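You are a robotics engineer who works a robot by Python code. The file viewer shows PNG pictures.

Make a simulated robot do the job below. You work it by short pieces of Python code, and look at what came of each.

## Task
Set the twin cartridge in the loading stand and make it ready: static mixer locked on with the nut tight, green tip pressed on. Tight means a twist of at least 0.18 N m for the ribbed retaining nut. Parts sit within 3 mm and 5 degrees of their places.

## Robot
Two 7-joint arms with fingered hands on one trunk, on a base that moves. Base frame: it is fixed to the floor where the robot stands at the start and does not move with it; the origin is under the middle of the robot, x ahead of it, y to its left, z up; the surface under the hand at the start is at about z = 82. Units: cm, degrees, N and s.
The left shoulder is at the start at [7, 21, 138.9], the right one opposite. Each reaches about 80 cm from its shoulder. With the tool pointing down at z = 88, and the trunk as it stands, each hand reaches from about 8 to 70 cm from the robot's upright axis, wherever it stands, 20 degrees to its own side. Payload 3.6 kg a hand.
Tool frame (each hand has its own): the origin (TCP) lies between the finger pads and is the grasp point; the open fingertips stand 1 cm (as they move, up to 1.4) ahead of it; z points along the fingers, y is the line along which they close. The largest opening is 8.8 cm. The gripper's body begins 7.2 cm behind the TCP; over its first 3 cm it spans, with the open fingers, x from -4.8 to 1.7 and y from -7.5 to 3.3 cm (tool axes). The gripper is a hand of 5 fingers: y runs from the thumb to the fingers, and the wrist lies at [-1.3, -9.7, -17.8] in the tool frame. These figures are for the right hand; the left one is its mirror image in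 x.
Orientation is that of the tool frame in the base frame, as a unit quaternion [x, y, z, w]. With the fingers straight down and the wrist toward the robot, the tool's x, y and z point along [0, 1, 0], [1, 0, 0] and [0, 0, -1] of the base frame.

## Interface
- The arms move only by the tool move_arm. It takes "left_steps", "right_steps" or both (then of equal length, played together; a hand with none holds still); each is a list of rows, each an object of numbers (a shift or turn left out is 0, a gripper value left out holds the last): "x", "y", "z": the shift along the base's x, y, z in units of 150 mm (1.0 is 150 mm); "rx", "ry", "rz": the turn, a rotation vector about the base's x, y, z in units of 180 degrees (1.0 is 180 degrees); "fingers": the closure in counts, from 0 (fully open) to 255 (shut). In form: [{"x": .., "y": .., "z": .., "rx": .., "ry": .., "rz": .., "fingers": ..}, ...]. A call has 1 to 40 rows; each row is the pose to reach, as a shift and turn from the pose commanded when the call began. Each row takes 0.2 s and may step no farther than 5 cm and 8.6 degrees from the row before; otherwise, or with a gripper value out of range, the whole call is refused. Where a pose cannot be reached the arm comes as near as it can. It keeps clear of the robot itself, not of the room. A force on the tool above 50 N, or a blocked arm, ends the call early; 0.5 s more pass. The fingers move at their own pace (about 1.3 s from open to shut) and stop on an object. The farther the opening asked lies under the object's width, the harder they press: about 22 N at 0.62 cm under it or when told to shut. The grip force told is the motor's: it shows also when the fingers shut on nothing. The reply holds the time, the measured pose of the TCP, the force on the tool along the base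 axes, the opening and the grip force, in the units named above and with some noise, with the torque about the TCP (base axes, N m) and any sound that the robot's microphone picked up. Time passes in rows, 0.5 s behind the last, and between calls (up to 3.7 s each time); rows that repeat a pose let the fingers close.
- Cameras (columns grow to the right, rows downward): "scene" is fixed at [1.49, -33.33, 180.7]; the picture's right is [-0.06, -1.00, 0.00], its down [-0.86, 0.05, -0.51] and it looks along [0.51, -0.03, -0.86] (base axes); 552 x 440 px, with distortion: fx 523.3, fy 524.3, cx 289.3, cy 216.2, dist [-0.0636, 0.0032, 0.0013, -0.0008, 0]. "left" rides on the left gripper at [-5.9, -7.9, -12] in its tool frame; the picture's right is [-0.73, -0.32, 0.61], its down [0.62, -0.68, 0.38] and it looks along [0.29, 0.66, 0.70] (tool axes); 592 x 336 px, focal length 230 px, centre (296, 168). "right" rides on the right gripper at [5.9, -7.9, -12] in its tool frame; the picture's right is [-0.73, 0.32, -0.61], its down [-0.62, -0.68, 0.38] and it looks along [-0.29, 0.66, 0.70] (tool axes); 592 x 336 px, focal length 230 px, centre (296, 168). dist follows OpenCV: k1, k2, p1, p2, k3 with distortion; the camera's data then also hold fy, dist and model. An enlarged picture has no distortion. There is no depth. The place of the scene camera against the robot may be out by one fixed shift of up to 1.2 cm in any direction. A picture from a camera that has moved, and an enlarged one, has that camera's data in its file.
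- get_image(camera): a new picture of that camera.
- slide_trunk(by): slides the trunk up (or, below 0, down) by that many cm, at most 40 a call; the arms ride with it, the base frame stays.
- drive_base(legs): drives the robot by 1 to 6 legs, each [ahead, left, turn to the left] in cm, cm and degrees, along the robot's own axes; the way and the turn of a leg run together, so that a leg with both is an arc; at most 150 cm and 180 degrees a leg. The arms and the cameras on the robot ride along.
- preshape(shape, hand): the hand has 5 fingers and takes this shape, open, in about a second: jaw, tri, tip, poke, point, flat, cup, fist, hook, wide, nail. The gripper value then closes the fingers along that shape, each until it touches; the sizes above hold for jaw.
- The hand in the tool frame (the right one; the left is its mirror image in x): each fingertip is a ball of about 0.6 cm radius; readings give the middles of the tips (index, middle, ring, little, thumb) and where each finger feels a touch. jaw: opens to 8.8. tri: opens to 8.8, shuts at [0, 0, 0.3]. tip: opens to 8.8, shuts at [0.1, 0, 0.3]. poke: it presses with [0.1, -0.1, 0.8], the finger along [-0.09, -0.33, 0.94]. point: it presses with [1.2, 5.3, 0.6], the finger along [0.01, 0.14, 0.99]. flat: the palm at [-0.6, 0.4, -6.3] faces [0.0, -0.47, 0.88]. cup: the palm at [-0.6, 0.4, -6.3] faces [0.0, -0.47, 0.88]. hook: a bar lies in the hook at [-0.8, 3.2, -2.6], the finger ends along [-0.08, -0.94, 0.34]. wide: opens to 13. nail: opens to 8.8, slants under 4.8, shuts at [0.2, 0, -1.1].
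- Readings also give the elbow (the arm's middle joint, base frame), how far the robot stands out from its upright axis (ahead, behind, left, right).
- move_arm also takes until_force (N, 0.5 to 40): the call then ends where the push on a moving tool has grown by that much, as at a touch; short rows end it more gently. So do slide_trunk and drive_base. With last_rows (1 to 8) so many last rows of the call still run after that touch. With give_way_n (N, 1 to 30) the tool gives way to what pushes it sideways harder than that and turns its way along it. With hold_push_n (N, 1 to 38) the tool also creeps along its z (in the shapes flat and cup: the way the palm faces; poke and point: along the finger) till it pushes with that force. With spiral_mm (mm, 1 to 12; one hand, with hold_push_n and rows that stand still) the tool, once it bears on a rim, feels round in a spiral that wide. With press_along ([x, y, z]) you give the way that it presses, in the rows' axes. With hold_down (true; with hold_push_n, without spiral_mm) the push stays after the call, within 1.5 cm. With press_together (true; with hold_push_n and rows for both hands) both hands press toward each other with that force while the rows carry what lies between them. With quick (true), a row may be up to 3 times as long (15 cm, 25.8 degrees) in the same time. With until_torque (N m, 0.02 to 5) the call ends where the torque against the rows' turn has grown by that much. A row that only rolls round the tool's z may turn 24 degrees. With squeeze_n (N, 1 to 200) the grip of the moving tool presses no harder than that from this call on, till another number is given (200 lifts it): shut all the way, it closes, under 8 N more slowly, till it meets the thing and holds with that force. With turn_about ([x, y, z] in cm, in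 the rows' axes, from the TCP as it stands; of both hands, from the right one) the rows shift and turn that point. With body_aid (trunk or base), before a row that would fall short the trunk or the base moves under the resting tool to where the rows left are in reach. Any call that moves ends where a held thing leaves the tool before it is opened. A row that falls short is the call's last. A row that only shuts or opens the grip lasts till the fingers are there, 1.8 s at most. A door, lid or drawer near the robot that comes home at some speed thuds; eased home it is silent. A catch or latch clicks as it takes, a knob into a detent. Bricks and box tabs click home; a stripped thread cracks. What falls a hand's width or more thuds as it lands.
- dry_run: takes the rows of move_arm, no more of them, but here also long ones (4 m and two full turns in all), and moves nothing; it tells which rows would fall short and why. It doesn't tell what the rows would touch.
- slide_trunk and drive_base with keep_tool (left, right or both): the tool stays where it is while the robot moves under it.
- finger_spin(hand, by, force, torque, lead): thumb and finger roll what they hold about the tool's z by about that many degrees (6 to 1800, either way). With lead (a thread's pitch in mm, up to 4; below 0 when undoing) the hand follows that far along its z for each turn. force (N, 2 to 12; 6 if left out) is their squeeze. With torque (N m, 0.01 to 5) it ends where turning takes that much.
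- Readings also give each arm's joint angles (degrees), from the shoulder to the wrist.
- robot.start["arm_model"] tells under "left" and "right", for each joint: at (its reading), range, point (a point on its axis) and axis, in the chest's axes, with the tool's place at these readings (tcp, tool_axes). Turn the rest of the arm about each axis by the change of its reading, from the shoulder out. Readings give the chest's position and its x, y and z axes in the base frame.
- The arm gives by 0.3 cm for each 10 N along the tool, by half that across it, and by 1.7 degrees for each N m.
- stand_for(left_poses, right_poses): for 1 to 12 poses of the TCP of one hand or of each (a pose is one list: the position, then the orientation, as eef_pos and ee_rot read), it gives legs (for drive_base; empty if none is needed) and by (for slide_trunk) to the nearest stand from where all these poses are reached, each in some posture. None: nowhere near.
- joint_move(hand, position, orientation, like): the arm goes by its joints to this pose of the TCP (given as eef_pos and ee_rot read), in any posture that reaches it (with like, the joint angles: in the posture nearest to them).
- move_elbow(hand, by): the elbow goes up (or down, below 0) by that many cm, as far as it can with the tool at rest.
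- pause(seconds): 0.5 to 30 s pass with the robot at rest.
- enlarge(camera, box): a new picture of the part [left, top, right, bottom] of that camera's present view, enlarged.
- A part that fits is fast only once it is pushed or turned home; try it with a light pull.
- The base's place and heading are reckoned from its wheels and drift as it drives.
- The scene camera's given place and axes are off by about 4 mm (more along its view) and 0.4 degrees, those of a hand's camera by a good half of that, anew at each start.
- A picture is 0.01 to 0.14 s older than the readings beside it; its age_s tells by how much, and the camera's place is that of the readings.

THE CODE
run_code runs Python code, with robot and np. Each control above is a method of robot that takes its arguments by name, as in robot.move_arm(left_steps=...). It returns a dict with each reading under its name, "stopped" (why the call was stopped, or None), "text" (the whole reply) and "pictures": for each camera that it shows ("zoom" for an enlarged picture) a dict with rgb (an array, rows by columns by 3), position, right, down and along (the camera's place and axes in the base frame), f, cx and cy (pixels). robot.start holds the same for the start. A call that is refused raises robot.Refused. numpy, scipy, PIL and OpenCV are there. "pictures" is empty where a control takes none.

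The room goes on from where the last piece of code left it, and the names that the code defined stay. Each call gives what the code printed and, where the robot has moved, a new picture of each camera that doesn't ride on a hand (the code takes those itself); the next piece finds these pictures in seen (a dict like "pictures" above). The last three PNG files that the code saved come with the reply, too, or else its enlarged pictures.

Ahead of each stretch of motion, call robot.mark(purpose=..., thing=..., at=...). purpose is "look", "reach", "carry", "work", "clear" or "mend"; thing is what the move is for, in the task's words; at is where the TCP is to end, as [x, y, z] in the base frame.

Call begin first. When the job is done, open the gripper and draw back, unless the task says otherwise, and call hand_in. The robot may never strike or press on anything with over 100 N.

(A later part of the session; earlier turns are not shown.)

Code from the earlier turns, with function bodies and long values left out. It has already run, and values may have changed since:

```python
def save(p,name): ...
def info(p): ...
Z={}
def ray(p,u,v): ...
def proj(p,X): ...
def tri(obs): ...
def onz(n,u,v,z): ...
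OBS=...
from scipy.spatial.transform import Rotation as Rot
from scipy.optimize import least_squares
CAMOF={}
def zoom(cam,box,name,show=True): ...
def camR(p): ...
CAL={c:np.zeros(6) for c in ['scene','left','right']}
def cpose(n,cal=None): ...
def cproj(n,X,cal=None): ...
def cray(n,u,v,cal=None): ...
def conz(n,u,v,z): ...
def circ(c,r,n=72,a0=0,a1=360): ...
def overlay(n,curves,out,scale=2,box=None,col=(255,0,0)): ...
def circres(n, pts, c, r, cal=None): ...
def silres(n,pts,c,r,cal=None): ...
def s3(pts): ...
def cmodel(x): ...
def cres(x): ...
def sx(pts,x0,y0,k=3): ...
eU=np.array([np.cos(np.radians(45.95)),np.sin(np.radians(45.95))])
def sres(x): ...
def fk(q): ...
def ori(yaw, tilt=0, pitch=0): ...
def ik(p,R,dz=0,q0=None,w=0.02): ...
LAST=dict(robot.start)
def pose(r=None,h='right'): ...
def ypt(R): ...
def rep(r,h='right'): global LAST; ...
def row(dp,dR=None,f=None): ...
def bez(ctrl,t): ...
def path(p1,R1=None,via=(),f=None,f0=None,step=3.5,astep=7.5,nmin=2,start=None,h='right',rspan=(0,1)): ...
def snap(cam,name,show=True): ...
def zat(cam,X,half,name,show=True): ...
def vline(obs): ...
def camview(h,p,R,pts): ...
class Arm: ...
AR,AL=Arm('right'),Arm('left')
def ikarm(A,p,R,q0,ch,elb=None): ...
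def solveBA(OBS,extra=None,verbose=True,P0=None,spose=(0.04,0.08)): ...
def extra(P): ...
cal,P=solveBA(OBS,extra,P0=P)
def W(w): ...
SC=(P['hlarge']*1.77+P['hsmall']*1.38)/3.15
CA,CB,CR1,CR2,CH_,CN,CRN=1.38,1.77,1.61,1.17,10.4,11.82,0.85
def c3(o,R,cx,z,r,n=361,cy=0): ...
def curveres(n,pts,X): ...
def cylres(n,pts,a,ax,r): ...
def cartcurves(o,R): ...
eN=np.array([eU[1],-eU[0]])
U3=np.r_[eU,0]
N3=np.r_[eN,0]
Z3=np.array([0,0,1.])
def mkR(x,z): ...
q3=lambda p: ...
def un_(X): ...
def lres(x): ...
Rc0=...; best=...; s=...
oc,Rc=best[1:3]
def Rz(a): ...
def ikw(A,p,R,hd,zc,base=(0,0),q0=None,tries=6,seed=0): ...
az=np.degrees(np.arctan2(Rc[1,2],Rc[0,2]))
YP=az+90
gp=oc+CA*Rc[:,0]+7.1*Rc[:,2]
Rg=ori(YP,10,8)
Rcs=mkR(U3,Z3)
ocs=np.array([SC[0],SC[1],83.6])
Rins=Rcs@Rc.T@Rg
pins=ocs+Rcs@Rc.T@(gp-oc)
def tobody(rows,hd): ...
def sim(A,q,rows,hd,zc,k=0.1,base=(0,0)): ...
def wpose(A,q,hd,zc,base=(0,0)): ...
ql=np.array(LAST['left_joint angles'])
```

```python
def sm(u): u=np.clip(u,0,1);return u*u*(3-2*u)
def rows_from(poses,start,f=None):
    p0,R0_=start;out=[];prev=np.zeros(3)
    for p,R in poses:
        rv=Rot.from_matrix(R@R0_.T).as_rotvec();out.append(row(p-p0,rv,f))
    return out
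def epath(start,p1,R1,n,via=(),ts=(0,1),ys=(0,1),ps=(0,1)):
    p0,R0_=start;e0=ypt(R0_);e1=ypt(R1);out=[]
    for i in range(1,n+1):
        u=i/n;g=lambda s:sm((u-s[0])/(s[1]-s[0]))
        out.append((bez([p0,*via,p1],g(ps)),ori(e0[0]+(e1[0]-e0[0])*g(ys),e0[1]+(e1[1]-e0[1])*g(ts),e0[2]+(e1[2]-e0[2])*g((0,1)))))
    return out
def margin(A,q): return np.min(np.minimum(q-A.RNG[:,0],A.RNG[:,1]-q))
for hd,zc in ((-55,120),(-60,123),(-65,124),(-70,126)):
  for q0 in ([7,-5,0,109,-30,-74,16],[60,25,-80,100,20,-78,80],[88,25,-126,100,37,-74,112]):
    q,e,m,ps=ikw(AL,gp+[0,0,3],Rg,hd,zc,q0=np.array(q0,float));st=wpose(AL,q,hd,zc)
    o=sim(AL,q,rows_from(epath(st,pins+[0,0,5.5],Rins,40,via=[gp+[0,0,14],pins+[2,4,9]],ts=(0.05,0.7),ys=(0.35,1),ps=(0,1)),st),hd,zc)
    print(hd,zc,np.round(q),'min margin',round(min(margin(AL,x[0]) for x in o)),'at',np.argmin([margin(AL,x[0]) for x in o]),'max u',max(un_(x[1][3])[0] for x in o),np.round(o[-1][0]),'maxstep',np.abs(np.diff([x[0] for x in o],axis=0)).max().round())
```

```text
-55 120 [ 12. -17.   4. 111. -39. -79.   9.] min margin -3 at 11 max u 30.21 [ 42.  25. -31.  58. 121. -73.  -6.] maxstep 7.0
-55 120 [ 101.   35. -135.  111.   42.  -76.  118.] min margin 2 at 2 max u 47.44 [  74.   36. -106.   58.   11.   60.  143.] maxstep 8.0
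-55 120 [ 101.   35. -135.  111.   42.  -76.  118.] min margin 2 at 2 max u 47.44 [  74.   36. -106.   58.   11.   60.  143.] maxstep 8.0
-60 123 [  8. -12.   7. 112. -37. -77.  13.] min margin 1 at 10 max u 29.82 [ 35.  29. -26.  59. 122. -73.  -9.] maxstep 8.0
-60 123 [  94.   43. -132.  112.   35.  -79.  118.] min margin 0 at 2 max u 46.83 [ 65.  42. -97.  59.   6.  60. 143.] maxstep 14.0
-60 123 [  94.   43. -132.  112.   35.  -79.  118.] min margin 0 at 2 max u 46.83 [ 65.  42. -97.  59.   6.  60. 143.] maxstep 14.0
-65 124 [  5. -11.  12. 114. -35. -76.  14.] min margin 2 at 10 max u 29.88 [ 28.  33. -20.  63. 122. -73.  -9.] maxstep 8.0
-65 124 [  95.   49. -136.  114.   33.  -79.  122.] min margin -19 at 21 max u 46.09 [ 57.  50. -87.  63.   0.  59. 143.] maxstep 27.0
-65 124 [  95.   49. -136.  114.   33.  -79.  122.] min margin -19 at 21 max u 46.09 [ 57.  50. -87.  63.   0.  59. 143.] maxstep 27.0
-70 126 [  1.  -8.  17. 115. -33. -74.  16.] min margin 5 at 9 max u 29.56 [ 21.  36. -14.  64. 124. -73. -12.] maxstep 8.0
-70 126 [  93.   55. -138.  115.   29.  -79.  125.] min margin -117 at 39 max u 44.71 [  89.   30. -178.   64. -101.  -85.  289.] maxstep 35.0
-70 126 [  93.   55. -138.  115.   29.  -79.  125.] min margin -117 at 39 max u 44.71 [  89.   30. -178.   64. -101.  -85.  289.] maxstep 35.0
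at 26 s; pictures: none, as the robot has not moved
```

```python
def plan(hd,zc,tp,pp,ts=(0.0,0.65),ys=(0.35,1)):
    Rg=ori(YP,tp,pp);Rins=Rcs@Rc.T@Rg
    q,e,m,ps=ikw(AL,gp,Rg,hd,zc,q0=np.array([7,-5,0,109,-30,-74,16.]));st=wpose(AL,q,hd,zc)
    po=[(gp+[0,0,z],Rg) for z in (1,2,3)]
    po+=epath((gp+[0,0,3],Rg),pins+[0,0,5.5],Rins,30,via=[gp+[0,0,13],pins+[2,4,9]],ts=ts,ys=ys)
    po+=[(pins+[0,0,z],Rins) for z in (4,3,2,1,0)]
    o=sim(AL,q,rows_from(po,st),hd,zc);ms=[margin(AL,x[0]) for x in o]
    print(hd,zc,tp,pp,np.round(q),'min margin',round(min(ms)),'at',np.argmin(ms),'end',np.round(o[-1][0]),'elbow z min',min(x[1][3][2] for x in o).round(),un_(o[0][1][3]))
for hd in (-60,-70,-80):
    for zc in (122,126,130):
        plan(hd,zc,12,8)
```

```text
-60 122 12 8 [  7. -11.   5. 108. -38. -75.  16.] min margin 1 at 9 end [ 37.  27. -31.  49. 124. -74. -19.] elbow z min 91.0 [ 13.83 -39.15  92.54]
-60 126 12 8 [  5.  -6.   3. 103. -37. -71.  24.] min margin 3 at 37 end [ 40.  22. -32.  34. 125. -78. -29.] elbow z min 95.0 [ 16.32 -39.75  95.92]
numpy/linalg/_linalg.py:2431: RuntimeWarning: invalid value encountered in det
  r = _umath_linalg.det(a, signature=signature)
Traceback (most recent call last):
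  File "code41", line 12, in <module>
    plan(hd,zc,12,8)
    ~~~~^^^^^^^^^^^^
  File "code41", line 8, in plan
    o=sim(AL,q,rows_from(po,st),hd,zc);ms=[margin(AL,x[0]) for x in o]
  File "code39", line 10, in sim
    o=A.follow(q,tobody(rows,hd),k,ch=np.zeros(3));return [(qq,ps@B.T+ch) for qq,ps in o]
  File "code20", line 18, in follow
    t,Rq,pts,ax=s.fk(q);J=np.vstack([np.cross(ax,t-pts).T,ax.T*30]);e=np.r_[p-t,30*Rot.from_matrix(R@Rq.T).as_rotvec()]
                                                                                   ~~~~~~~~~~~~~~~^^^^^^^^
numpy.linalg.LinAlgError: SVD did not converge
at 26 s; pictures: none, as the robot has not moved
```

```python
import warnings;warnings.filterwarnings('ignore')
for hd,zc,tp,pp in [(-70,122,12,8),(-70,126,12,8),(-70,128,12,8),(-80,124,12,8),(-80,128,12,8),(-70,126,12,11),(-70,126,20,8)]:
    try: plan(hd,zc,tp,pp)
    except Exception as ex: print(hd,zc,'fail')
# floor pick and later steps from the same stand
mc=np.array([26.4,-24.8,0.7])
for hd in (-70,):
  for zc in (55,62):
    for yaw,tl in ((21.6,0),(21.6,15),(-158.4,0),(-158.4,30),(-158.4,-30)):
        for A,nm in ((AL,'L'),(AR,'R')):
            q,e,m,ps=ikw(A,mc,ori(yaw,tl),hd,zc,tries=5)
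            if e<0.1: print(nm,hd,zc,yaw,tl,np.round(q),'m',round(m),'elbow',np.round(Rz(-hd)@ps[3]),'wrist',np.round(Rz(-hd)@ps[5]))
```

```text
-70 122 12 8 [  3. -10.  17. 116. -35. -75.  13.] min margin 0 at 9 end [ 22.  37. -16.  62. 125. -72. -16.] elbow z min 91.0 [ 12.28 -39.08  91.98]
-70 126 12 8 [ -1.  -6.  14. 110. -34. -71.  22.] min margin 6 at 37 end [ 25.  34. -19.  51. 126. -75. -24.] elbow z min 95.0 [ 15.19 -39.84  95.44]
-70 128 12 8 [ -2.  -4.  13. 107. -34. -69.  26.] min margin 4 at 37 end [ 27.  32. -21.  44. 126. -77. -29.] elbow z min 97.0 [ 16.49 -40.    97.3 ]
-80 124 12 8 [ -4.  -8.  28. 119. -30. -73.  16.] min margin 3 at 8 end [  6.  41.  -1.  65. 127. -72. -19.] elbow z min 93.0 [ 12.87 -39.53  93.35]
-80 128 12 8 [ -8.  -3.  24. 113. -30. -68.  25.] min margin 6 at 37 end [ 11.  39.  -5.  54. 128. -75. -27.] elbow z min 97.0 [ 16.02 -40.08  97.22]
-70 126 12 11 [ -3.  -4.  12. 110. -35. -69.  26.] min margin 9 at 2 end [ 21.  33. -14.  55. 123. -72. -22.] elbow z min 95.0 [ 16.55 -40.51  95.28]
-70 126 20 8 [  2.  -9.  14. 107. -44. -71.  19.] min margin 6 at 9 end [ 22.  36. -18.  59. 120. -70. -23.] elbow z min 95.0 [ 13.12 -39.38  95.78]
R -70 55 21.6 0 [ 31.   1. -82.  67.  52. -40. -32.] m 24 elbow [ 23. -19.  29.] wrist [34.  7. 18.]
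R -70 55 21.6 15 [ 39.  -4. -89.  53. -95.  42. 135.] m 19 elbow [ 26. -16.  32.] wrist [38.  7. 18.]
L -70 55 -158.4 0 [ 23.  50. -72.  93. -96.  35. 113.] m 46 elbow [16. 43. 35.] wrist [33. 26. 18.]
L -70 55 -158.4 30 [  3.  53. -62. 102.  30. -12. -45.] m 42 elbow [10. 44. 34.] wrist [24. 26. 17.]
L -70 55 -158.4 -30 [ 45.  38. -97.  67. -56.  55. 104.] m 26 elbow [25. 38. 36.] wrist [42. 26. 15.]
L -70 62 21.6 0 [ -7. -18.  -2.  71. -58. -77. 113.] m 4 elbow [ 6. 11. 33.] wrist [31.  7. 18.]
R -70 62 21.6 0 [  30.   -9.  -86.   41. -108.   28.  125.] m 14 elbow [ 22. -13.  36.] wrist [34.  7. 18.]
L -70 62 21.6 15 [  53.    7. -131.   61.   73.  -77.  163.] m 4 elbow [30. 23. 42.] wrist [36.  7. 18.]
L -70 62 -158.4 0 [ 22.  41. -75.  75. -84.  32.  95.] m 49 elbow [17. 39. 39.] wrist [33. 26. 18.]
L -70 62 -158.4 30 [ 10.  45. -73.  83.  12.  -0. -25.] m 61 elbow [12. 41. 39.] wrist [24. 26. 17.]
L -70 62 -158.4 -30 [ 38.  23. -95.  38. -50.  61.  88.] m 20 elbow [25. 31. 39.] wrist [42. 26. 15.]
at 26 s; pictures: none, as the robot has not moved
```

```python
HD=-70
pw=np.array([13,-49,98.]);Rw=ori(-3,0,25)
print(camview('right',pw,Rw,[[38.75,-41.55,87],[38.75,-41.55,96],[38.75,-41.55,108],[50,-28,85],[42.8,-19.6,84]]))
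pb=Rz(-HD)@pw+[0,0,11.7];Rb=Rz(-HD)@Rw;print(pb,ypt(Rb))
rows=path(pb,Rb,via=[[58,-16,110]])
print(robot.dry_run(right_steps=rows)['text'])
o=AR.follow(LAST['right_joint angles'],rows,0.1);print([np.round(x[1][3]).tolist() for x in o[::3]],np.round(o[-1][0]),np.round(o[-1][1][5]))
print('panel',[un_(conz('m1s0',u,v,z)) for u,v,z in [(384,378,84),(369,400,84),(394,395,88),(413,409,88)]])
```

```text
(array([  1.1, -42.5, 105.5]), array([[216., 126.,  42.],
       [249.,  86.,  39.],
       [302.,  20.,  38.],
       [169.,  69.,  55.],
       [ 96.,  40.,  53.]]))
[ 50.49120028  -4.54298295 109.7       ] [67.  0. 25.]
every row is in reach
right fingertips at the last pose, as now bent (base frame): [[50.8, -1.8, 110.7], [52.1, -2.4, 110.7], [51.4, -7.8, 113.7], [52.1, -8.4, 114.1], [49.5, -6.9, 108.2]]
[[33.0, -33.0, 126.0], [31.0, -37.0, 127.0], [29.0, -41.0, 129.0], [27.0, -43.0, 130.0], [27.0, -43.0, 132.0], [32.0, -39.0, 140.0]] [  99.   40. -133.  105.   63.   11.   23.] [ 45. -20. 122.]
panel [array([-19.23,  -4.69,  84.  ]), array([-19.43,  -9.56,  84.  ]), array([-22.26,  -7.07,  88.  ]), array([-26.  ,  -6.87,  88.  ])]
at 26 s; pictures: scene
```

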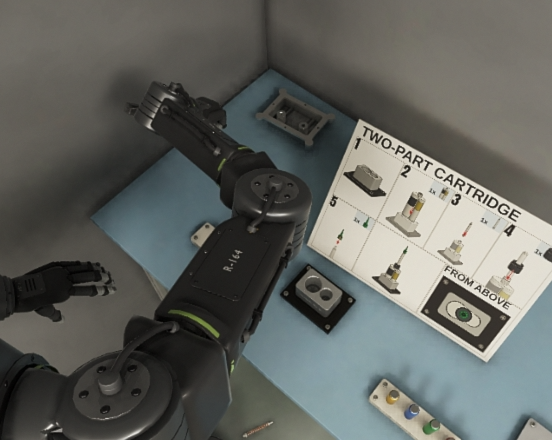

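```python
robot.mark(purpose='mend',thing='right hand clear of the fallen cartridge',at=pb.round(1).tolist())
r=rep(robot.move_arm(right_steps=rows));print(r['right_elbow'],[l for l in r['text'].split('\n') if 'lean' in l or 'stands' in l])
zoom('scene',[185,200,300,305],'s9.png');snap('left','l9.png')
```

```text
t 30.3 stopped None pos [ 50.37  -4.55 109.72] ypt [67.1   0.18 25.31] F [0.5, 0.6, -0.1] T [0.01, 0.01, 0.0] w 4.46 grip 0.1 q [100.1, 39.7, -134.3, 104.8, 67.4, 11.5, 18.5]
[31.81, -38.86, 140.11] ['stands out: [54.7, 26.7, 37.9, 46.9]']
at 30 s; pictures: scene, s9.png, l9.png
```

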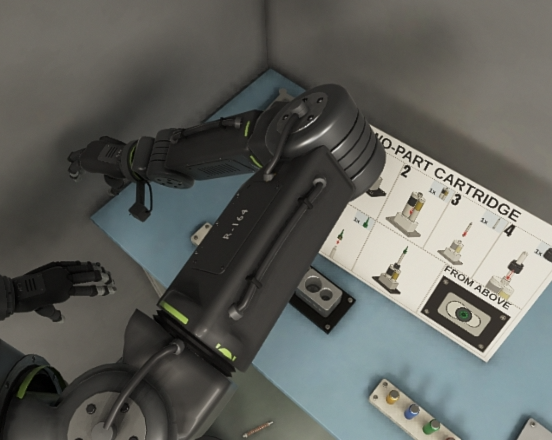

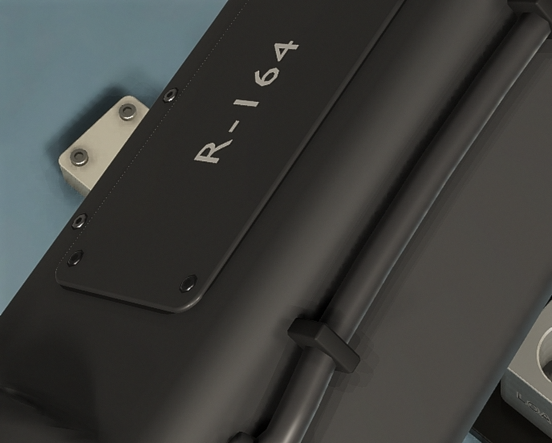

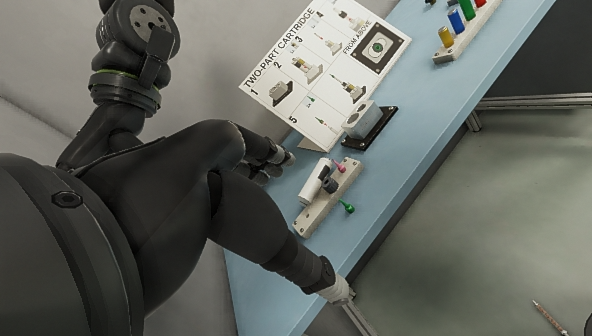

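```python
robot.mark(purpose='mend',thing='twin cartridge',at=[49.3,-29.2,104])
r=robot.drive_base(legs=[[0,0,HD]]);rep(r,'left');print(r['text'])
zoom('scene',[185,200,300,305],'s10.png');snap('right','r10.png');snap('left','l10.png')
```

```text
t 33.6 stopped None pos [  8.48 -30.99 103.09] ypt [-136.91   -0.15   19.89] F [-0.2, -0.5, -0.5] T [-0.02, 0.01, 0.02] w 8.78 grip 0.1 q [-5.2, 21.6, -35.8, 129.8, 37.9, -59.0, -25.0]
time_s: 33.6
left_eef_pos: [8.48, -30.99, 103.09]
left_ee_rot: [0.904, -0.392, -0.07, 0.158]
left_wrist_force: [-0.2, -0.5, -0.5]
left_torque: [-0.02, 0.01, 0.02]
left_gripper_width: 8.78
left_finger_force: 0.1
left_shape: jaw
left_fingertips: [[-0.5, 4.91, 0.22], [0.87, 5.01, 0.32], [2.29, 5.06, 0.0], [3.54, 4.81, -1.62], [-0.06, -5.03, 0.07]]
left_joint angles: [-5.2, 21.6, -35.8, 129.8, 37.9, -59.0, -25.0]
left_elbow: [31.17, 4.25, 108.28]
right_eef_pos: [13.44, -48.77, 109.75]
right_ee_rot: [0.702, 0.677, 0.153, 0.157]
right_wrist_force: [0.3, -0.7, 0.4]
right_torque: [-0.01, 0.01, 0.0]
right_gripper_width: 4.46
right_finger_force: 0.0
right_shape: tri
right_fingertips: [[0.75, 2.82, 0.36], [-0.69, 2.81, 0.28], [-2.03, -0.65, -4.7], [-3.03, -0.73, -5.22], [-0.04, -2.81, 0.26]]
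right_joint angles: [100.0, 39.7, -134.2, 104.8, 67.4, 11.4, 18.4]
right_elbow: [-25.22, -43.9, 139.77]
trunk travel left (down, up): [-91.1, 2.9]
robot x, y, heading: [0.04, 0.25, -69.0]
stands out: [54.7, 26.7, 37.8, 46.9]
chest position: [-0.03, -0.34, 137.49]
chest axes: [[0.3556, -0.9346, -0.002], [0.9347, 0.3556, 0.0008], [0.0, -0.0021, 1.0]]
stops so far: 3
at 34 s; pictures: scene, s10.png, r10.png, l10.png
```

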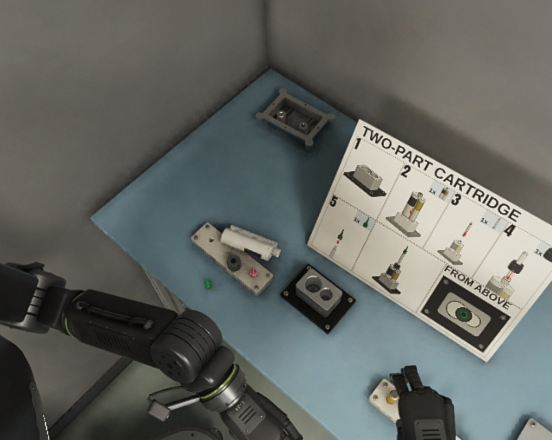

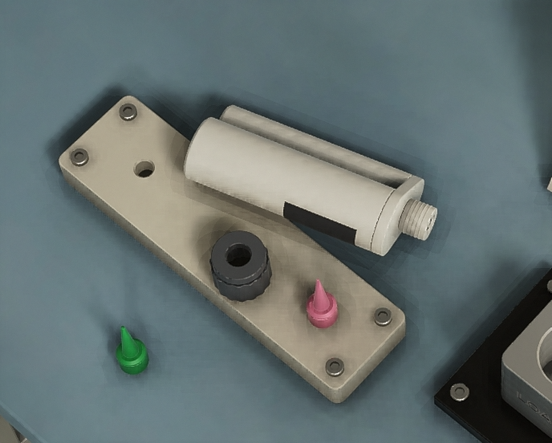

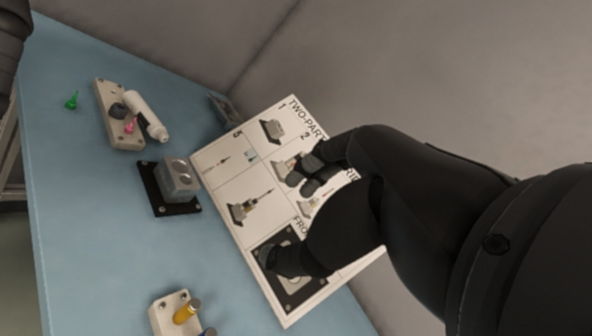

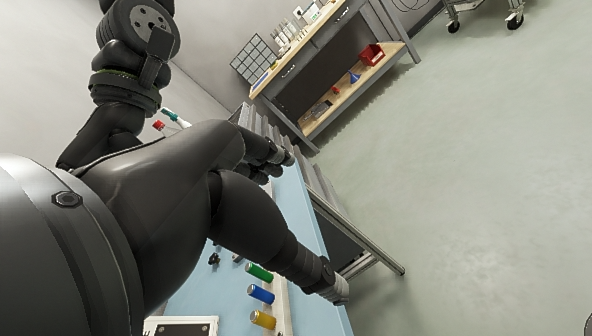

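```python
zoom('right',[60,70,180,160],'r10t.png');zoom('right',[125,150,215,222],'r10s.png')
zoom('scene',[215,215,290,270],'s10c.png')
```

```text
at 34 s; pictures: r10t.png, r10s.png, s10c.png
```

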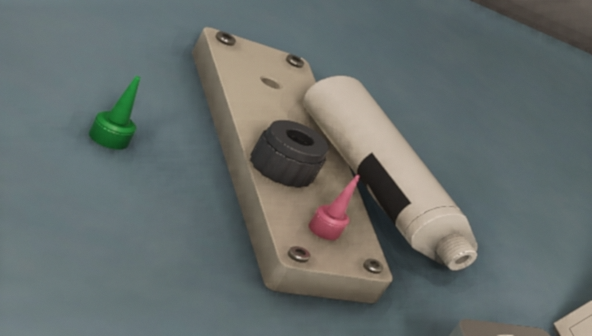

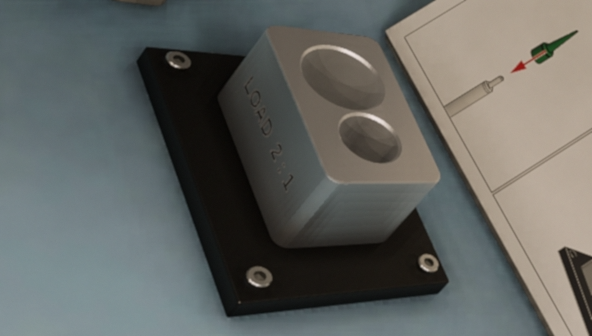

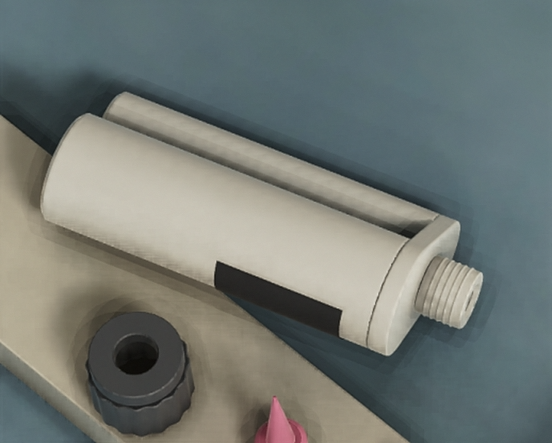

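```python
EPO={n:0 for n in Z};CUR=1;OFF={0:np.zeros(3),1:np.zeros(3)}
for n in ('r10.png','l10.png','r10t.png','r10s.png'): EPO[n]=1
_zoom,_snap=zoom,snap
def zoom(cam,box,name,show=True):
    EPO[name]=CUR;return _zoom(cam,box,name,show)
def snap(cam,name,show=True):
    EPO[name]=CUR;return _snap(cam,name,show)
def cpose(n,cal=None):
    cal=cal or CAL
    p=Z[n];R=p.get('_R')
    if R is None: R=p['_R']=camR(p)
    c=cal[CAMOF[n]];o=np.array(p['position'])+R@c[:3];R=R@Rot.from_rotvec(np.radians(c[3:])).as_matrix()
    if CAMOF[n]!='scene' and EPO.get(n,0):
        f=cal.get('off',OFF)[EPO[n]];a=np.radians(f[2]);B=np.array([[np.cos(a),-np.sin(a),0],[np.sin(a),np.cos(a),0],[0,0,1]]);o=B@o+[f[0],f[1],0];R=B@R
    return o,R
def pose(r=None,h='right'):
    r=r or LAST;f=OFF[CUR];B=Rz(f[2])
    return B@np.array(r[h+'_eef_pos'],float)+[f[0],f[1],0],B@Rot.from_quat(r[h+'_ee_rot']).as_matrix()
def mv(h,rows,**kw):
    rr=tobody(rows,OFF[CUR][2])
    for a,b in zip(rr,rows):
        if 'fingers' in b: a['fingers']=b['fingers']
    rr=[{k:float(v) for k,v in a.items()} for a in rr]
    if kw.pop('dry',False): return robot.dry_run(**{h+'_steps':rr})
    r=rep(robot.move_arm(**{h+'_steps':rr},**kw),h)
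    ex=[l for l in r['text'].split('\n') if ':' not in l or 'sound' in l or 'heard' in l or l.startswith(h+'_touch') or l.startswith(h+'_mean')]
    print('   ',ex);return r
def solveBA(OBS,extra=None,verbose=True,P0=None,spose=(0.04,0.08)):
    keys=list(OBS);P0=P0 or {}
    X0=[P0[k] if k in P0 else ctri(OBS[k]) for k in keys]
    grp={}
    for k in keys:
        for n,u,v in OBS[k]:
            if CAMOF[n]!='scene': grp.setdefault((CAMOF[n],tuple(np.round(np.array(Z[n]['position'])/0.001).astype(int))),[]).append(n)
    G=list(grp);gi={n:i for i,g in enumerate(G) for n in grp[g]};nk=len(keys);E=[e for e in OFF if e];ne=len(E)
    x0=np.concatenate([CAL['scene'],CAL['left'],CAL['right'],np.ravel(X0),np.ravel([OFF[e] for e in E]),np.zeros(6*len(G))])
    bypic={}
    for i,k in enumerate(keys):
        for n,u,v in OBS[k]: bypic.setdefault(n,[]).append((i,u,v))
    def un(x):
        cal={c:x[6*i:6*i+6] for i,c in enumerate(['scene','left','right'])};j=18+3*nk
        cal['off']={0:np.zeros(3),**{e:x[j+3*i:j+3*i+3] for i,e in enumerate(E)}}
        return cal,x[18:j].reshape(-1,3),x[j+3*ne:].reshape(-1,6)
    def cc(cal,D,n): return {CAMOF[n]:cal[CAMOF[n]]+(D[gi[n]] if n in gi else 0),'off':cal['off']}
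    def res(x):
        cal,X,D=un(x);r=[cal['scene'][:3]/0.8,cal['scene'][3:]/0.3,cal['left'][:3]/0.15,cal['left'][3:]/0.2,cal['right'][:3]/0.15,cal['right'][3:]/0.2,(D[:,:3]/spose[0]).ravel(),(D[:,3:]/spose[1]).ravel()]+[cal['off'][e]/2.0 for e in E]
        for n,L in bypic.items():
            L=np.array(L);c=CAMOF[n];s=max(1.0,0.22*Z[n]['f']/(523 if c=='scene' else 230))
            r.append(((cproj(n,X[L[:,0].astype(int)],cc(cal,D,n))-L[:,1:])/s).ravel())
        if extra: r.append(np.array(extra(dict(zip(keys,X)))))
        return np.concatenate(r)
    s=least_squares(res,x0,loss='soft_l1',f_scale=2)
    cal,X,D=un(s.x);Pn=dict(zip(keys,X));sd=np.sqrt(np.diag(np.linalg.inv(s.jac.T@s.jac)))
    print('cost',round(s.cost,1),{c:np.round(v,2).tolist() for c,v in cal.items() if c!='off'},{e:np.round(cal['off'][e],2).tolist() for e in E},'sd off',np.round(sd[18+3*nk:18+3*nk+3*ne],2))
    if verbose:
        for g,d in list(zip(G,D)):
            if np.abs(d).max()>0.04: print(' ',sorted(set(grp[g])),np.round(d,2))
        for i,k in enumerate(keys):
            if verbose is True or k in verbose: print(k,np.round(Pn[k],2),'sd',np.round(sd[18+3*i:21+3*i],2),[np.round(cproj(n,Pn[k],cc(cal,D,n))-[u,v],1).tolist() for n,u,v in OBS[k]])
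    OFF.update(cal.pop('off'));CAL.update(cal)
    return Pn
def ctri(obs):
    A=np.zeros((3,3));b=np.zeros(3)
    for n,u,v in obs:
        o,d=cray(n,u,v);M=np.eye(3)-np.outer(d,d);A+=M;b+=M@o
    return np.linalg.solve(A,b)
def add(n,**kw):
    for k,uv in kw.items(): OBS.setdefault(k,[]).append((n,*uv))
add('r10t.png',scr1=(225,37),scr2=(295,60),scr3=(299,253),scr4=(372,265),nut=(299,137),pink=(358,176),green2=(137,77))
add('r10s.png',ss1=(178,59),ss2=(258,275),ss3=(429,262),hlarge=(343,76),hsmall=(370,137))
add('s10.png',green2=(123,327),nut=(238,255),pink=(319,280));add('m2g.png',green2=(237,129))
P=solveBA(OBS,extra,P0=P,verbose=['scr1','scr3','nut','pink','green2','ss1','ss2','ss3','hlarge','hsmall'])
```

```text
cost 21.4 {'scene': [0.56, 0.71, -0.49, -0.18, -0.01, 0.23], 'left': [0.05, -0.04, 0.01, -0.2, -0.12, -0.08], 'right': [-0.09, -0.12, -0.04, 0.2, 0.18, 0.04]} {1: [0.05, -0.09, -0.88]} sd off [0.17 0.13 0.16]
  ['l3s.png', 'l3t.png'] [-0.   -0.    0.    0.   -0.04 -0.02]
nut [ 46.21 -25.15  86.1 ] sd [0.08 0.08 0.14] [[-1.5, 0.5], [0.6, 0.6], [0.3, -0.1], [-0.0, -0.6], [0.2, -0.1]]
pink [ 43.97 -28.99  87.69] sd [0.08 0.09 0.14] [[0.1, -0.3], [0.3, 0.9], [0.3, -0.6], [-0.6, 0.3], [-0.8, -0.8]]
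scr1 [ 53.17 -17.1   83.95] sd [0.08 0.08 0.14] [[0.1, -0.6], [0.1, 0.8], [0.5, -0.0], [0.1, 0.6], [0.4, 0.2]]
scr3 [ 41.18 -29.46  83.95] sd [0.08 0.09 0.14] [[0.0, 0.2], [0.2, 0.3], [-0.4, -0.0], [-0.3, -0.0]]
ss1 [ 39.85 -35.29  83.25] sd [0.09 0.1  0.15] [[0.2, -0.3], [-0.3, -0.1], [0.3, 0.1], [0.1, 0.0]]
ss2 [ 32.5  -42.87  83.25] sd [0.09 0.11 0.15] [[-0.3, 0.1], [-0.6, 0.2], [-0.3, 0.5], [0.8, 0.2]]
ss3 [ 37.67 -47.9   83.25] sd [0.1  0.12 0.15] [[0.4, -0.4], [-0.4, 0.2], [-0.2, -0.1]]
hsmall [ 37.53 -42.83  87.18] sd [0.09 0.11 0.15] [[0.0, -0.2], [0.0, 0.3], [-0.0, 0.0], [-0.1, -0.2]]
hlarge [ 39.7  -40.55  87.18] sd [0.09 0.1  0.15] [[0.4, -0.7], [0.6, -1.0], [0.2, 0.6], [-0.8, 0.5]]
green2 [ 42.91 -19.75  85.92] sd [0.08 0.09 0.15] [[0.0, -0.1], [0.1, -0.1], [0.1, 0.1]]
at 34 s; pictures: none, as the robot has not moved
```

```python
Rc0=Rc.copy()
def lres(x):
    o=x[:3];R=Rot.from_rotvec(x[3:6]).as_matrix()@Rc0;n='m3l.png';H=x[6];dn=x[7]
    Lc=o+CA*R[:,0];Sc=o-CB*R[:,0];ax=R[:,2]
    return np.concatenate([curveres(n,q3([(40,738),(100,746),(170,785),(225,830),(247,868)]),c3(o,R,CA,0.12,CR1)),
      curveres(n,q3([(45,790),(110,845),(190,881)]),c3(o,R,CA,0.0,CR1-0.1)),
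      curveres(n,q3([(52,850),(90,890),(140,917)]),c3(o,R,-CB,0.0,CR2-0.1)),
      cylres(n,q3([(60,688),(228,415),(380,160),(590,275),(300,785)]),Lc,ax,CR1),
      curveres(n,q3([(415,100),(460,93),(545,122),(600,172),(619,205)]),c3(o,R,CA,H-0.05,CR1)),
      curveres(n,q3([(520,97),(560,109),(592,140)]),c3(o,R,0,H+dn-0.08,CRN)),
      cylres('s10c.png',[(95,116),(395,234),(345,340),(280,313),(55,224)],Lc,ax,CR1),cylres('s10c.png',[(135,94),(290,154),(435,212)],Sc,ax,CR2),
      curveres('s10c.png',[(41,200),(52,157),(75,121)],c3(o,R,CA,0.1,CR1)),
      cproj('s10c.png',o+(H+dn)*ax)-[470,300],cproj('r10t.png',o+(H+dn)*ax)-[462,259],
      cylres('r10t.png',[(365,88),(450,196),(380,215)],Lc,ax,CR1),curveres('r10t.png',[(308,91),(335,76)],c3(o,R,CA,0.1,CR1)),
      [(Sc[2]-(Sc+H*ax)[2])/0.02,(H-10.4)/0.1,(dn-1.42)/0.05]])
s=least_squares(lres,[*oc,0,0,0,10.4,1.42],loss='soft_l1');print(np.round(s.fun,1),s.x[6:])
oc=s.x[:3];Rc=Rot.from_rotvec(s.x[3:6]).as_matrix()@Rc0
print('roll',np.degrees(np.arcsin(Rc[2,0])).round(1),'az',np.degrees(np.arctan2(Rc[1,2],Rc[0,2])).round(1))
for nm,X in dict(Lb=oc+CA*Rc[:,0],Lt=oc+CA*Rc[:,0]+CH_*Rc[:,2],Sb=oc-CB*Rc[:,0]).items(): print(nm,np.round(X,2),un_(X))
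overlay('s10c.png',cartcurves(oc,Rc),'a.png');overlay('m3l.png',cartcurves(oc,Rc),'b.png',scale=3,box=[140,0,460,336]);overlay('r10t.png',cartcurves(oc,Rc),'c.png')
Lb=oc+CA*Rc[:,0];ah=Rc[:,2]*[1,1,0];ah/=np.linalg.norm(ah);bh=np.cross(Z3,ah)
for k in ('nut','pink','green2'): print(k,'along',((P[k]-Lb)@ah).round(2),'across',((P[k]-Lb)@bh).round(2))
```

```text
[ 0.9  2.9  2.1  1.1 -0.9  0.3  1.4  0.5  0.9  1.8  1.3  1.  -0.5 -0.5
  0.4 -0.3  0.3  0.1  1.  -0.3  0.  -0.8  0.3 -0.2 -0.1 -0.4  0.6 -0.4
  0.4 -0.1  0.4 -0.9  0.1 -1.1  0.4 -0.2  0.5 -0.  -0.3  0.8  0.6  4.5
  2.6  1.   9.7  1.8 -0.3] [10.58415858  1.40589711]
roll 38.2 az -116.6
Lb [ 52.53 -23.11  85.39] [22.84 -2.92 85.39]
Lt [ 47.88 -32.41  85.2 ] [12.92  0.2  85.2 ]
Sb [ 54.76 -24.19  83.44] [23.62 -0.57 83.44]
nut along 4.65 across -4.74
pink along 9.09 across -5.02
green2 along 1.3 across -10.11
at 34 s; pictures: a.png, b.png, c.png
```

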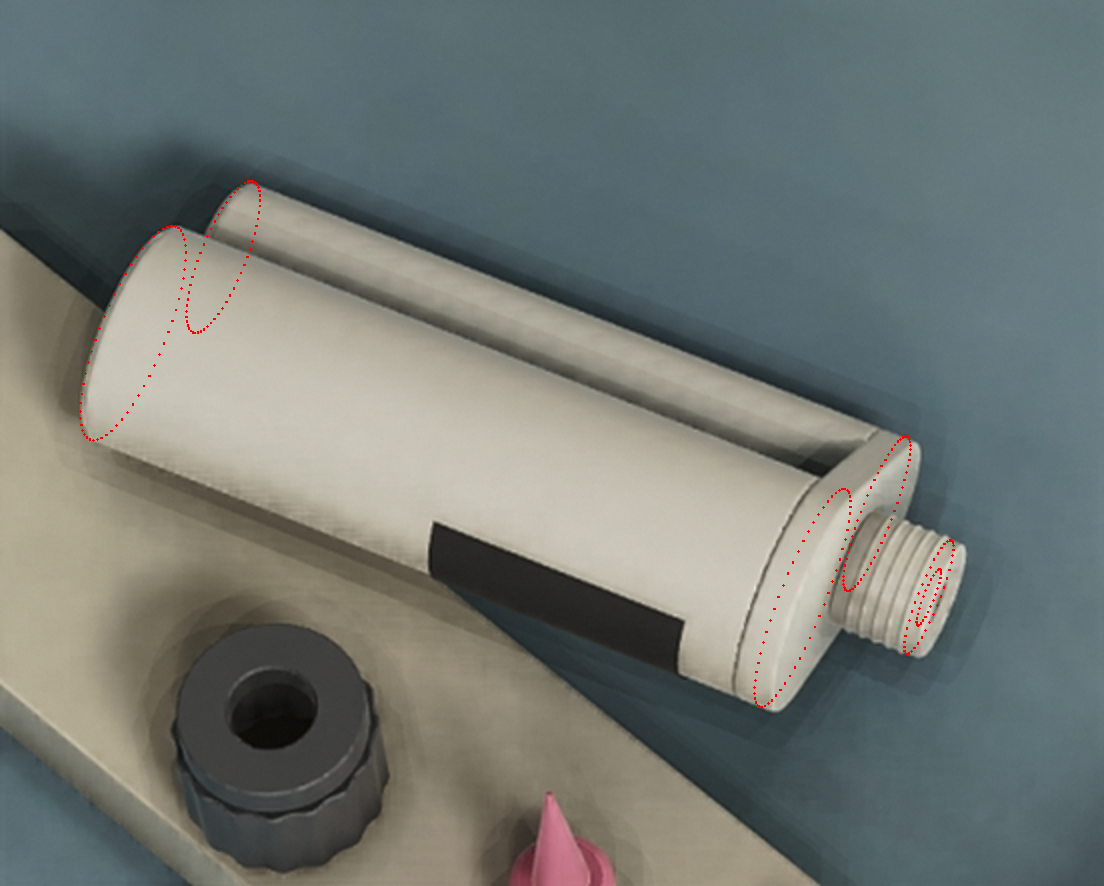

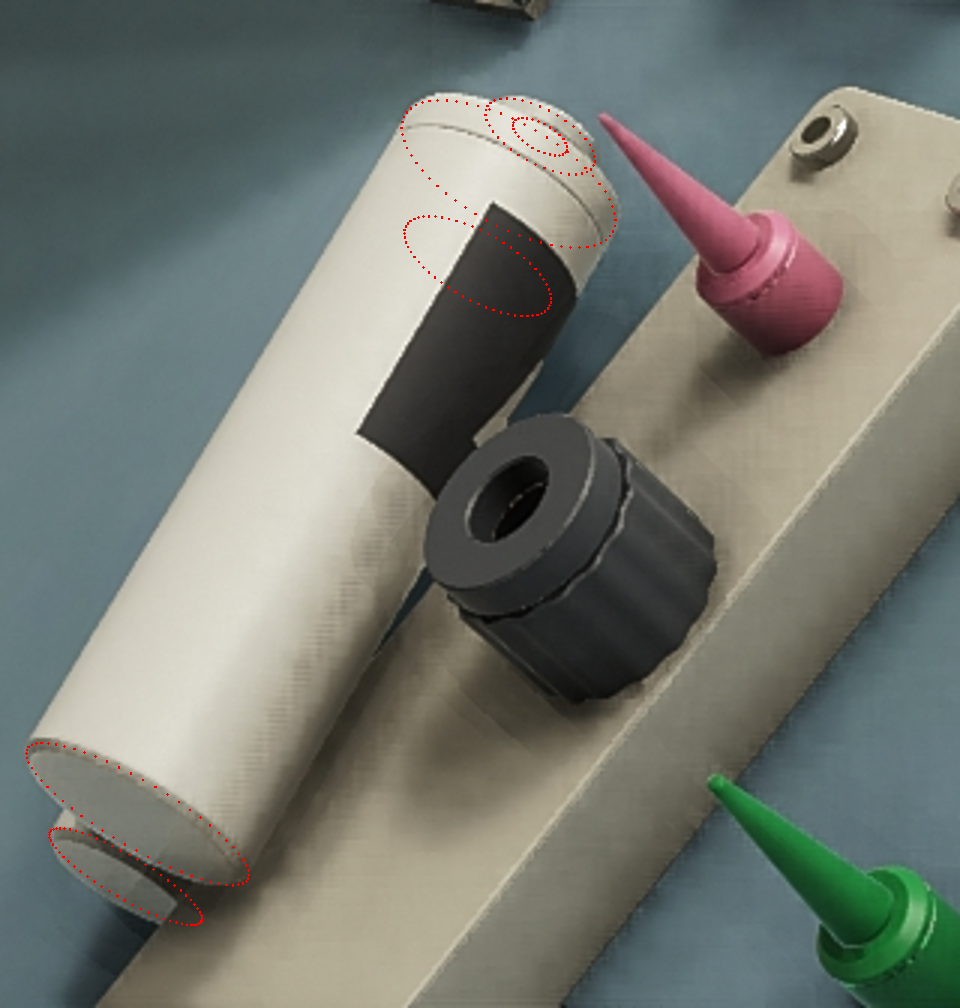

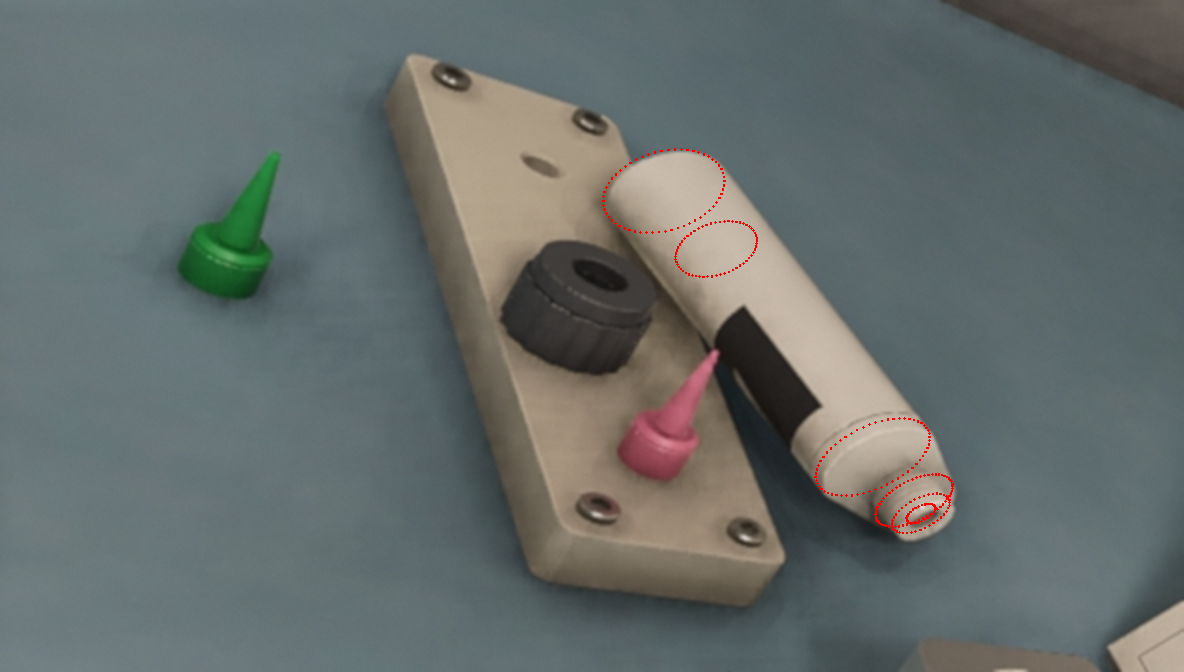

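```python
CH_,CN=10.58,11.99
YP=np.degrees(np.arctan2(Rc[1,2],Rc[0,2]))+90
gp=oc+CA*Rc[:,0]+6.8*Rc[:,2]+[0,0,-0.1];print(gp,YP)
SC=(P['hlarge']*1.77+P['hsmall']*1.38)/3.15
ocs=np.array([SC[0],SC[1],84.6]);pins=ocs+Rcs@Rc.T@(gp-oc)
HDW=-69.9
for zc,tp,pp in ((126,4,8),(124,4,8),(125,8,8)): plan(HDW,zc,tp,pp)
Rg=ori(YP,4,8)
rows=path(gp+[0,0,19.5],Rg,h='left')
print(mv('left',rows,dry=True)['text'])
o=sim(AL,LAST['left_joint angles'],rows,HDW,137.5);print([un_(x[1][3]).round().tolist() for x in o[::3]],np.round(o[-1][0]))
```

```text
[ 49.48857154 -29.19086432  85.16565251] -26.58028900892394
-69.9 126 4 8 [ -4.  -1.  14. 112. -25. -70.  28.] min margin -1 at 37 end [ 30.  32. -24.  40. 133. -82. -25.] elbow z min 95.0 [ 18.22 -40.26  95.2 ]
-69.9 124 4 8 [ -2.  -4.  16. 115. -25. -72.  23.] min margin 2 at 37 end [ 27.  34. -22.  48. 132. -79. -20.] elbow z min 93.0 [ 16.63 -39.95  93.29]
-69.9 125 8 8 [ -1.  -5.  15. 112. -30. -71.  23.] min margin 3 at 37 end [ 27.  34. -22.  49. 130. -78. -22.] elbow z min 94.0 [ 15.85 -39.91  94.36]
every row is in reach
left fingertips at the last pose, as now bent (base frame): [[54.2, -31.0, 105.1], [54.9, -29.7, 105.1], [55.4, -28.5, 105.5], [55.6, -27.2, 107.1], [45.6, -26.2, 103.8]]
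[[28.0, -37.0, 108.0], [30.0, -38.0, 109.0], [32.0, -42.0, 110.0], [32.0, -43.0, 109.0], [29.0, -43.0, 108.0], [23.0, -40.0, 107.0], [15.0, -39.0, 107.0]] [  4.  -9.  21. 123. -27. -80.  12.]
at 34 s; pictures: scene
```

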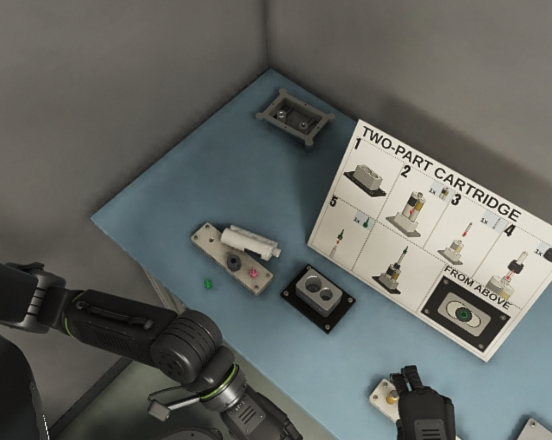

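```python
Rg=ori(YP,5,8)
robot.mark(purpose='mend',thing='twin cartridge',at=gp.round(1).tolist())
r=mv('left',path(gp+[0,0,17.3],Rg,h='left',f=W(4.6),f0=0));print(r['left_elbow'])
r=rep(robot.slide_trunk(by=-11.5),'left');print(r['left_fingertips'],r['chest position'],r['left_elbow'],[l for l in r['text'].split('\n') if 'lean' in l])
snap('left','l11.png');zat('left',[47.5,-27.5,85],70,'l11t.png');zat('right',[47.5,-27.5,87],40,'r11t.png')
```

```text
t 38.7 stopped None pos [ 49.61515268 -29.19102576 102.32      ] ypt [-26.75   5.24   8.29] F [-0.2, 0.5, -0.6] T [0.0, 0.01, 0.01] w 4.59 grip 0.1 q [-0.9, 0.2, 13.8, 120.7, -23.9, -80.8, 22.8]
    []
[23.77, -1.01, 106.82]
t 40.6 stopped None pos [ 49.53562173 -29.15980353  90.98      ] ypt [-26.75   5.24   8.29] F [-0.4, -0.1, -0.5] T [0.01, -0.02, 0.01] w 4.59 grip 0.1 q [-0.7, 0.1, 13.9, 120.7, -24.0, -80.8, 22.7]
[[-0.55, 2.89, 0.28], [0.88, 3.11, 0.38], [2.27, 3.01, -0.06], [3.55, 3.07, -1.05], [-0.09, -3.04, 0.28]] [0.13, -0.25, 126.02] [23.61, -1.08, 95.38] []
at 41 s; pictures: scene, l11.png, l11t.png, r11t.png
```

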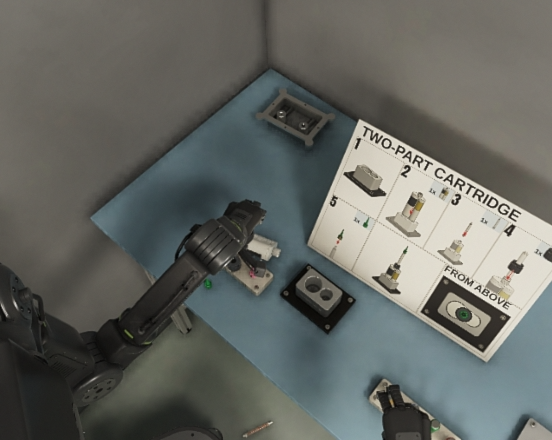

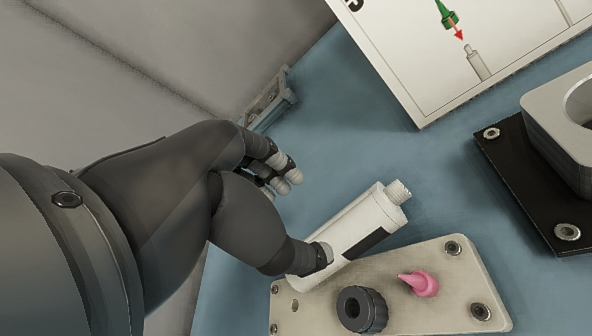

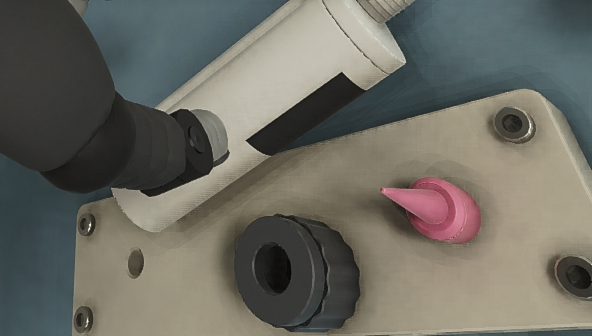

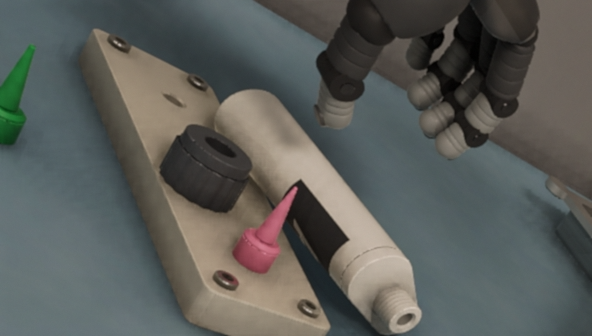

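```python
add('l11t.png',scr4=(512,123),scr3=(575,272),scr1=(82,318),scr2=(85,224),nut=(272,269),pink=(382,190))
add('l11.png',ss1=(566,231),ss4=(491,133))
add('r11t.png',scr1=(119,43),scr2=(196,81),scr3=(226,278),scr4=(308,307),pink=(295,187),nut=(222,148),green2=(32,45))
P=solveBA(OBS,extra,P0=P,verbose=['scr1','scr3','scr4','nut','pink','green2','ss1','hlarge','hsmall'])
Rc0=Rc.copy();s=least_squares(lres,[*oc,0,0,0,10.5,1.42],loss='soft_l1');oc=s.x[:3];Rc=Rot.from_rotvec(s.x[3:6]).as_matrix()@Rc0;print(oc,s.x[6:])
overlay('l11t.png',cartcurves(oc,Rc),'a.png')
p,R=pose(h='left');tips=np.array(LAST['left_fingertips'])@R.T+p
overlay('r11t.png',cartcurves(oc,Rc)+[circ(t,0.6,30) for t in tips],'b.png')
zat('right',p+[0,0,1],28,'r11h.png')
```

```text
cost 32.8 {'scene': [0.52, 0.75, -0.44, -0.16, -0.01, 0.25], 'left': [-0.01, -0.02, 0.02, -0.17, -0.06, -0.08], 'right': [-0.11, -0.12, -0.05, 0.18, 0.21, 0.04]} {1: [0.06, -0.07, -0.82]} sd off [0.09 0.11 0.11]
  ['r1.png', 'r2.png', 'r4.png', 'rb.png', 'rs.png'] [-0.02 -0.02 -0.01  0.05 -0.    0.02]
  ['l3s.png', 'l3t.png'] [-0.   -0.   -0.    0.01 -0.04 -0.04]
nut [ 46.2  -25.14  86.12] sd [0.08 0.08 0.12] [[-0.9, 0.7], [0.8, 0.9], [0.5, -0.1], [0.1, -0.2], [0.5, -0.0], [0.0, -1.1], [-2.5, -2.0]]
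pink [ 43.93 -28.95  87.76] sd [0.08 0.08 0.12] [[-0.8, 0.3], [-0.2, 0.6], [0.4, -0.9], [-1.0, -0.2], [-1.2, -0.5], [-0.1, -0.7], [-0.0, 0.8]]
scr1 [ 53.16 -17.1   83.98] sd [0.07 0.07 0.12] [[0.3, -0.9], [0.2, 0.4], [0.7, 0.1], [0.0, 0.7], [0.7, 0.3], [0.2, 0.5], [-0.2, -0.6]]
scr3 [ 41.21 -29.44  83.98] sd [0.08 0.08 0.12] [[0.1, -0.6], [0.8, -0.1], [-0.9, 0.3], [0.3, -0.1], [0.2, 1.2], [0.5, 0.7]]
scr4 [ 43.6  -31.79  83.98] sd [0.08 0.08 0.12] [[-0.1, 0.2], [-0.2, 0.5], [-0.2, 0.1], [0.7, 0.1], [-0.2, 0.7], [0.5, 0.2]]
ss1 [ 39.83 -35.26  83.31] sd [0.08 0.09 0.12] [[0.2, -0.2], [-0.4, -0.2], [0.3, 0.0], [0.0, -0.0], [0.0, -0.3]]
hsmall [ 37.52 -42.79  87.23] sd [0.09 0.09 0.13] [[0.0, -0.2], [-0.0, 0.3], [-0.0, 0.0], [-0.1, -0.1]]
hlarge [ 39.68 -40.51  87.23] sd [0.08 0.09 0.13] [[0.4, -0.8], [0.5, -1.1], [0.2, 0.6], [-0.7, 0.5]]
green2 [ 42.89 -19.73  85.98] sd [0.08 0.08 0.12] [[-0.1, -0.5], [-0.0, -0.1], [0.1, -0.1], [0.0, 0.4]]
[ 53.49570779 -23.56502339  84.5647631 ] [10.57458159  1.4053107 ]
at 41 s; pictures: a.png, b.png, r11h.png
```

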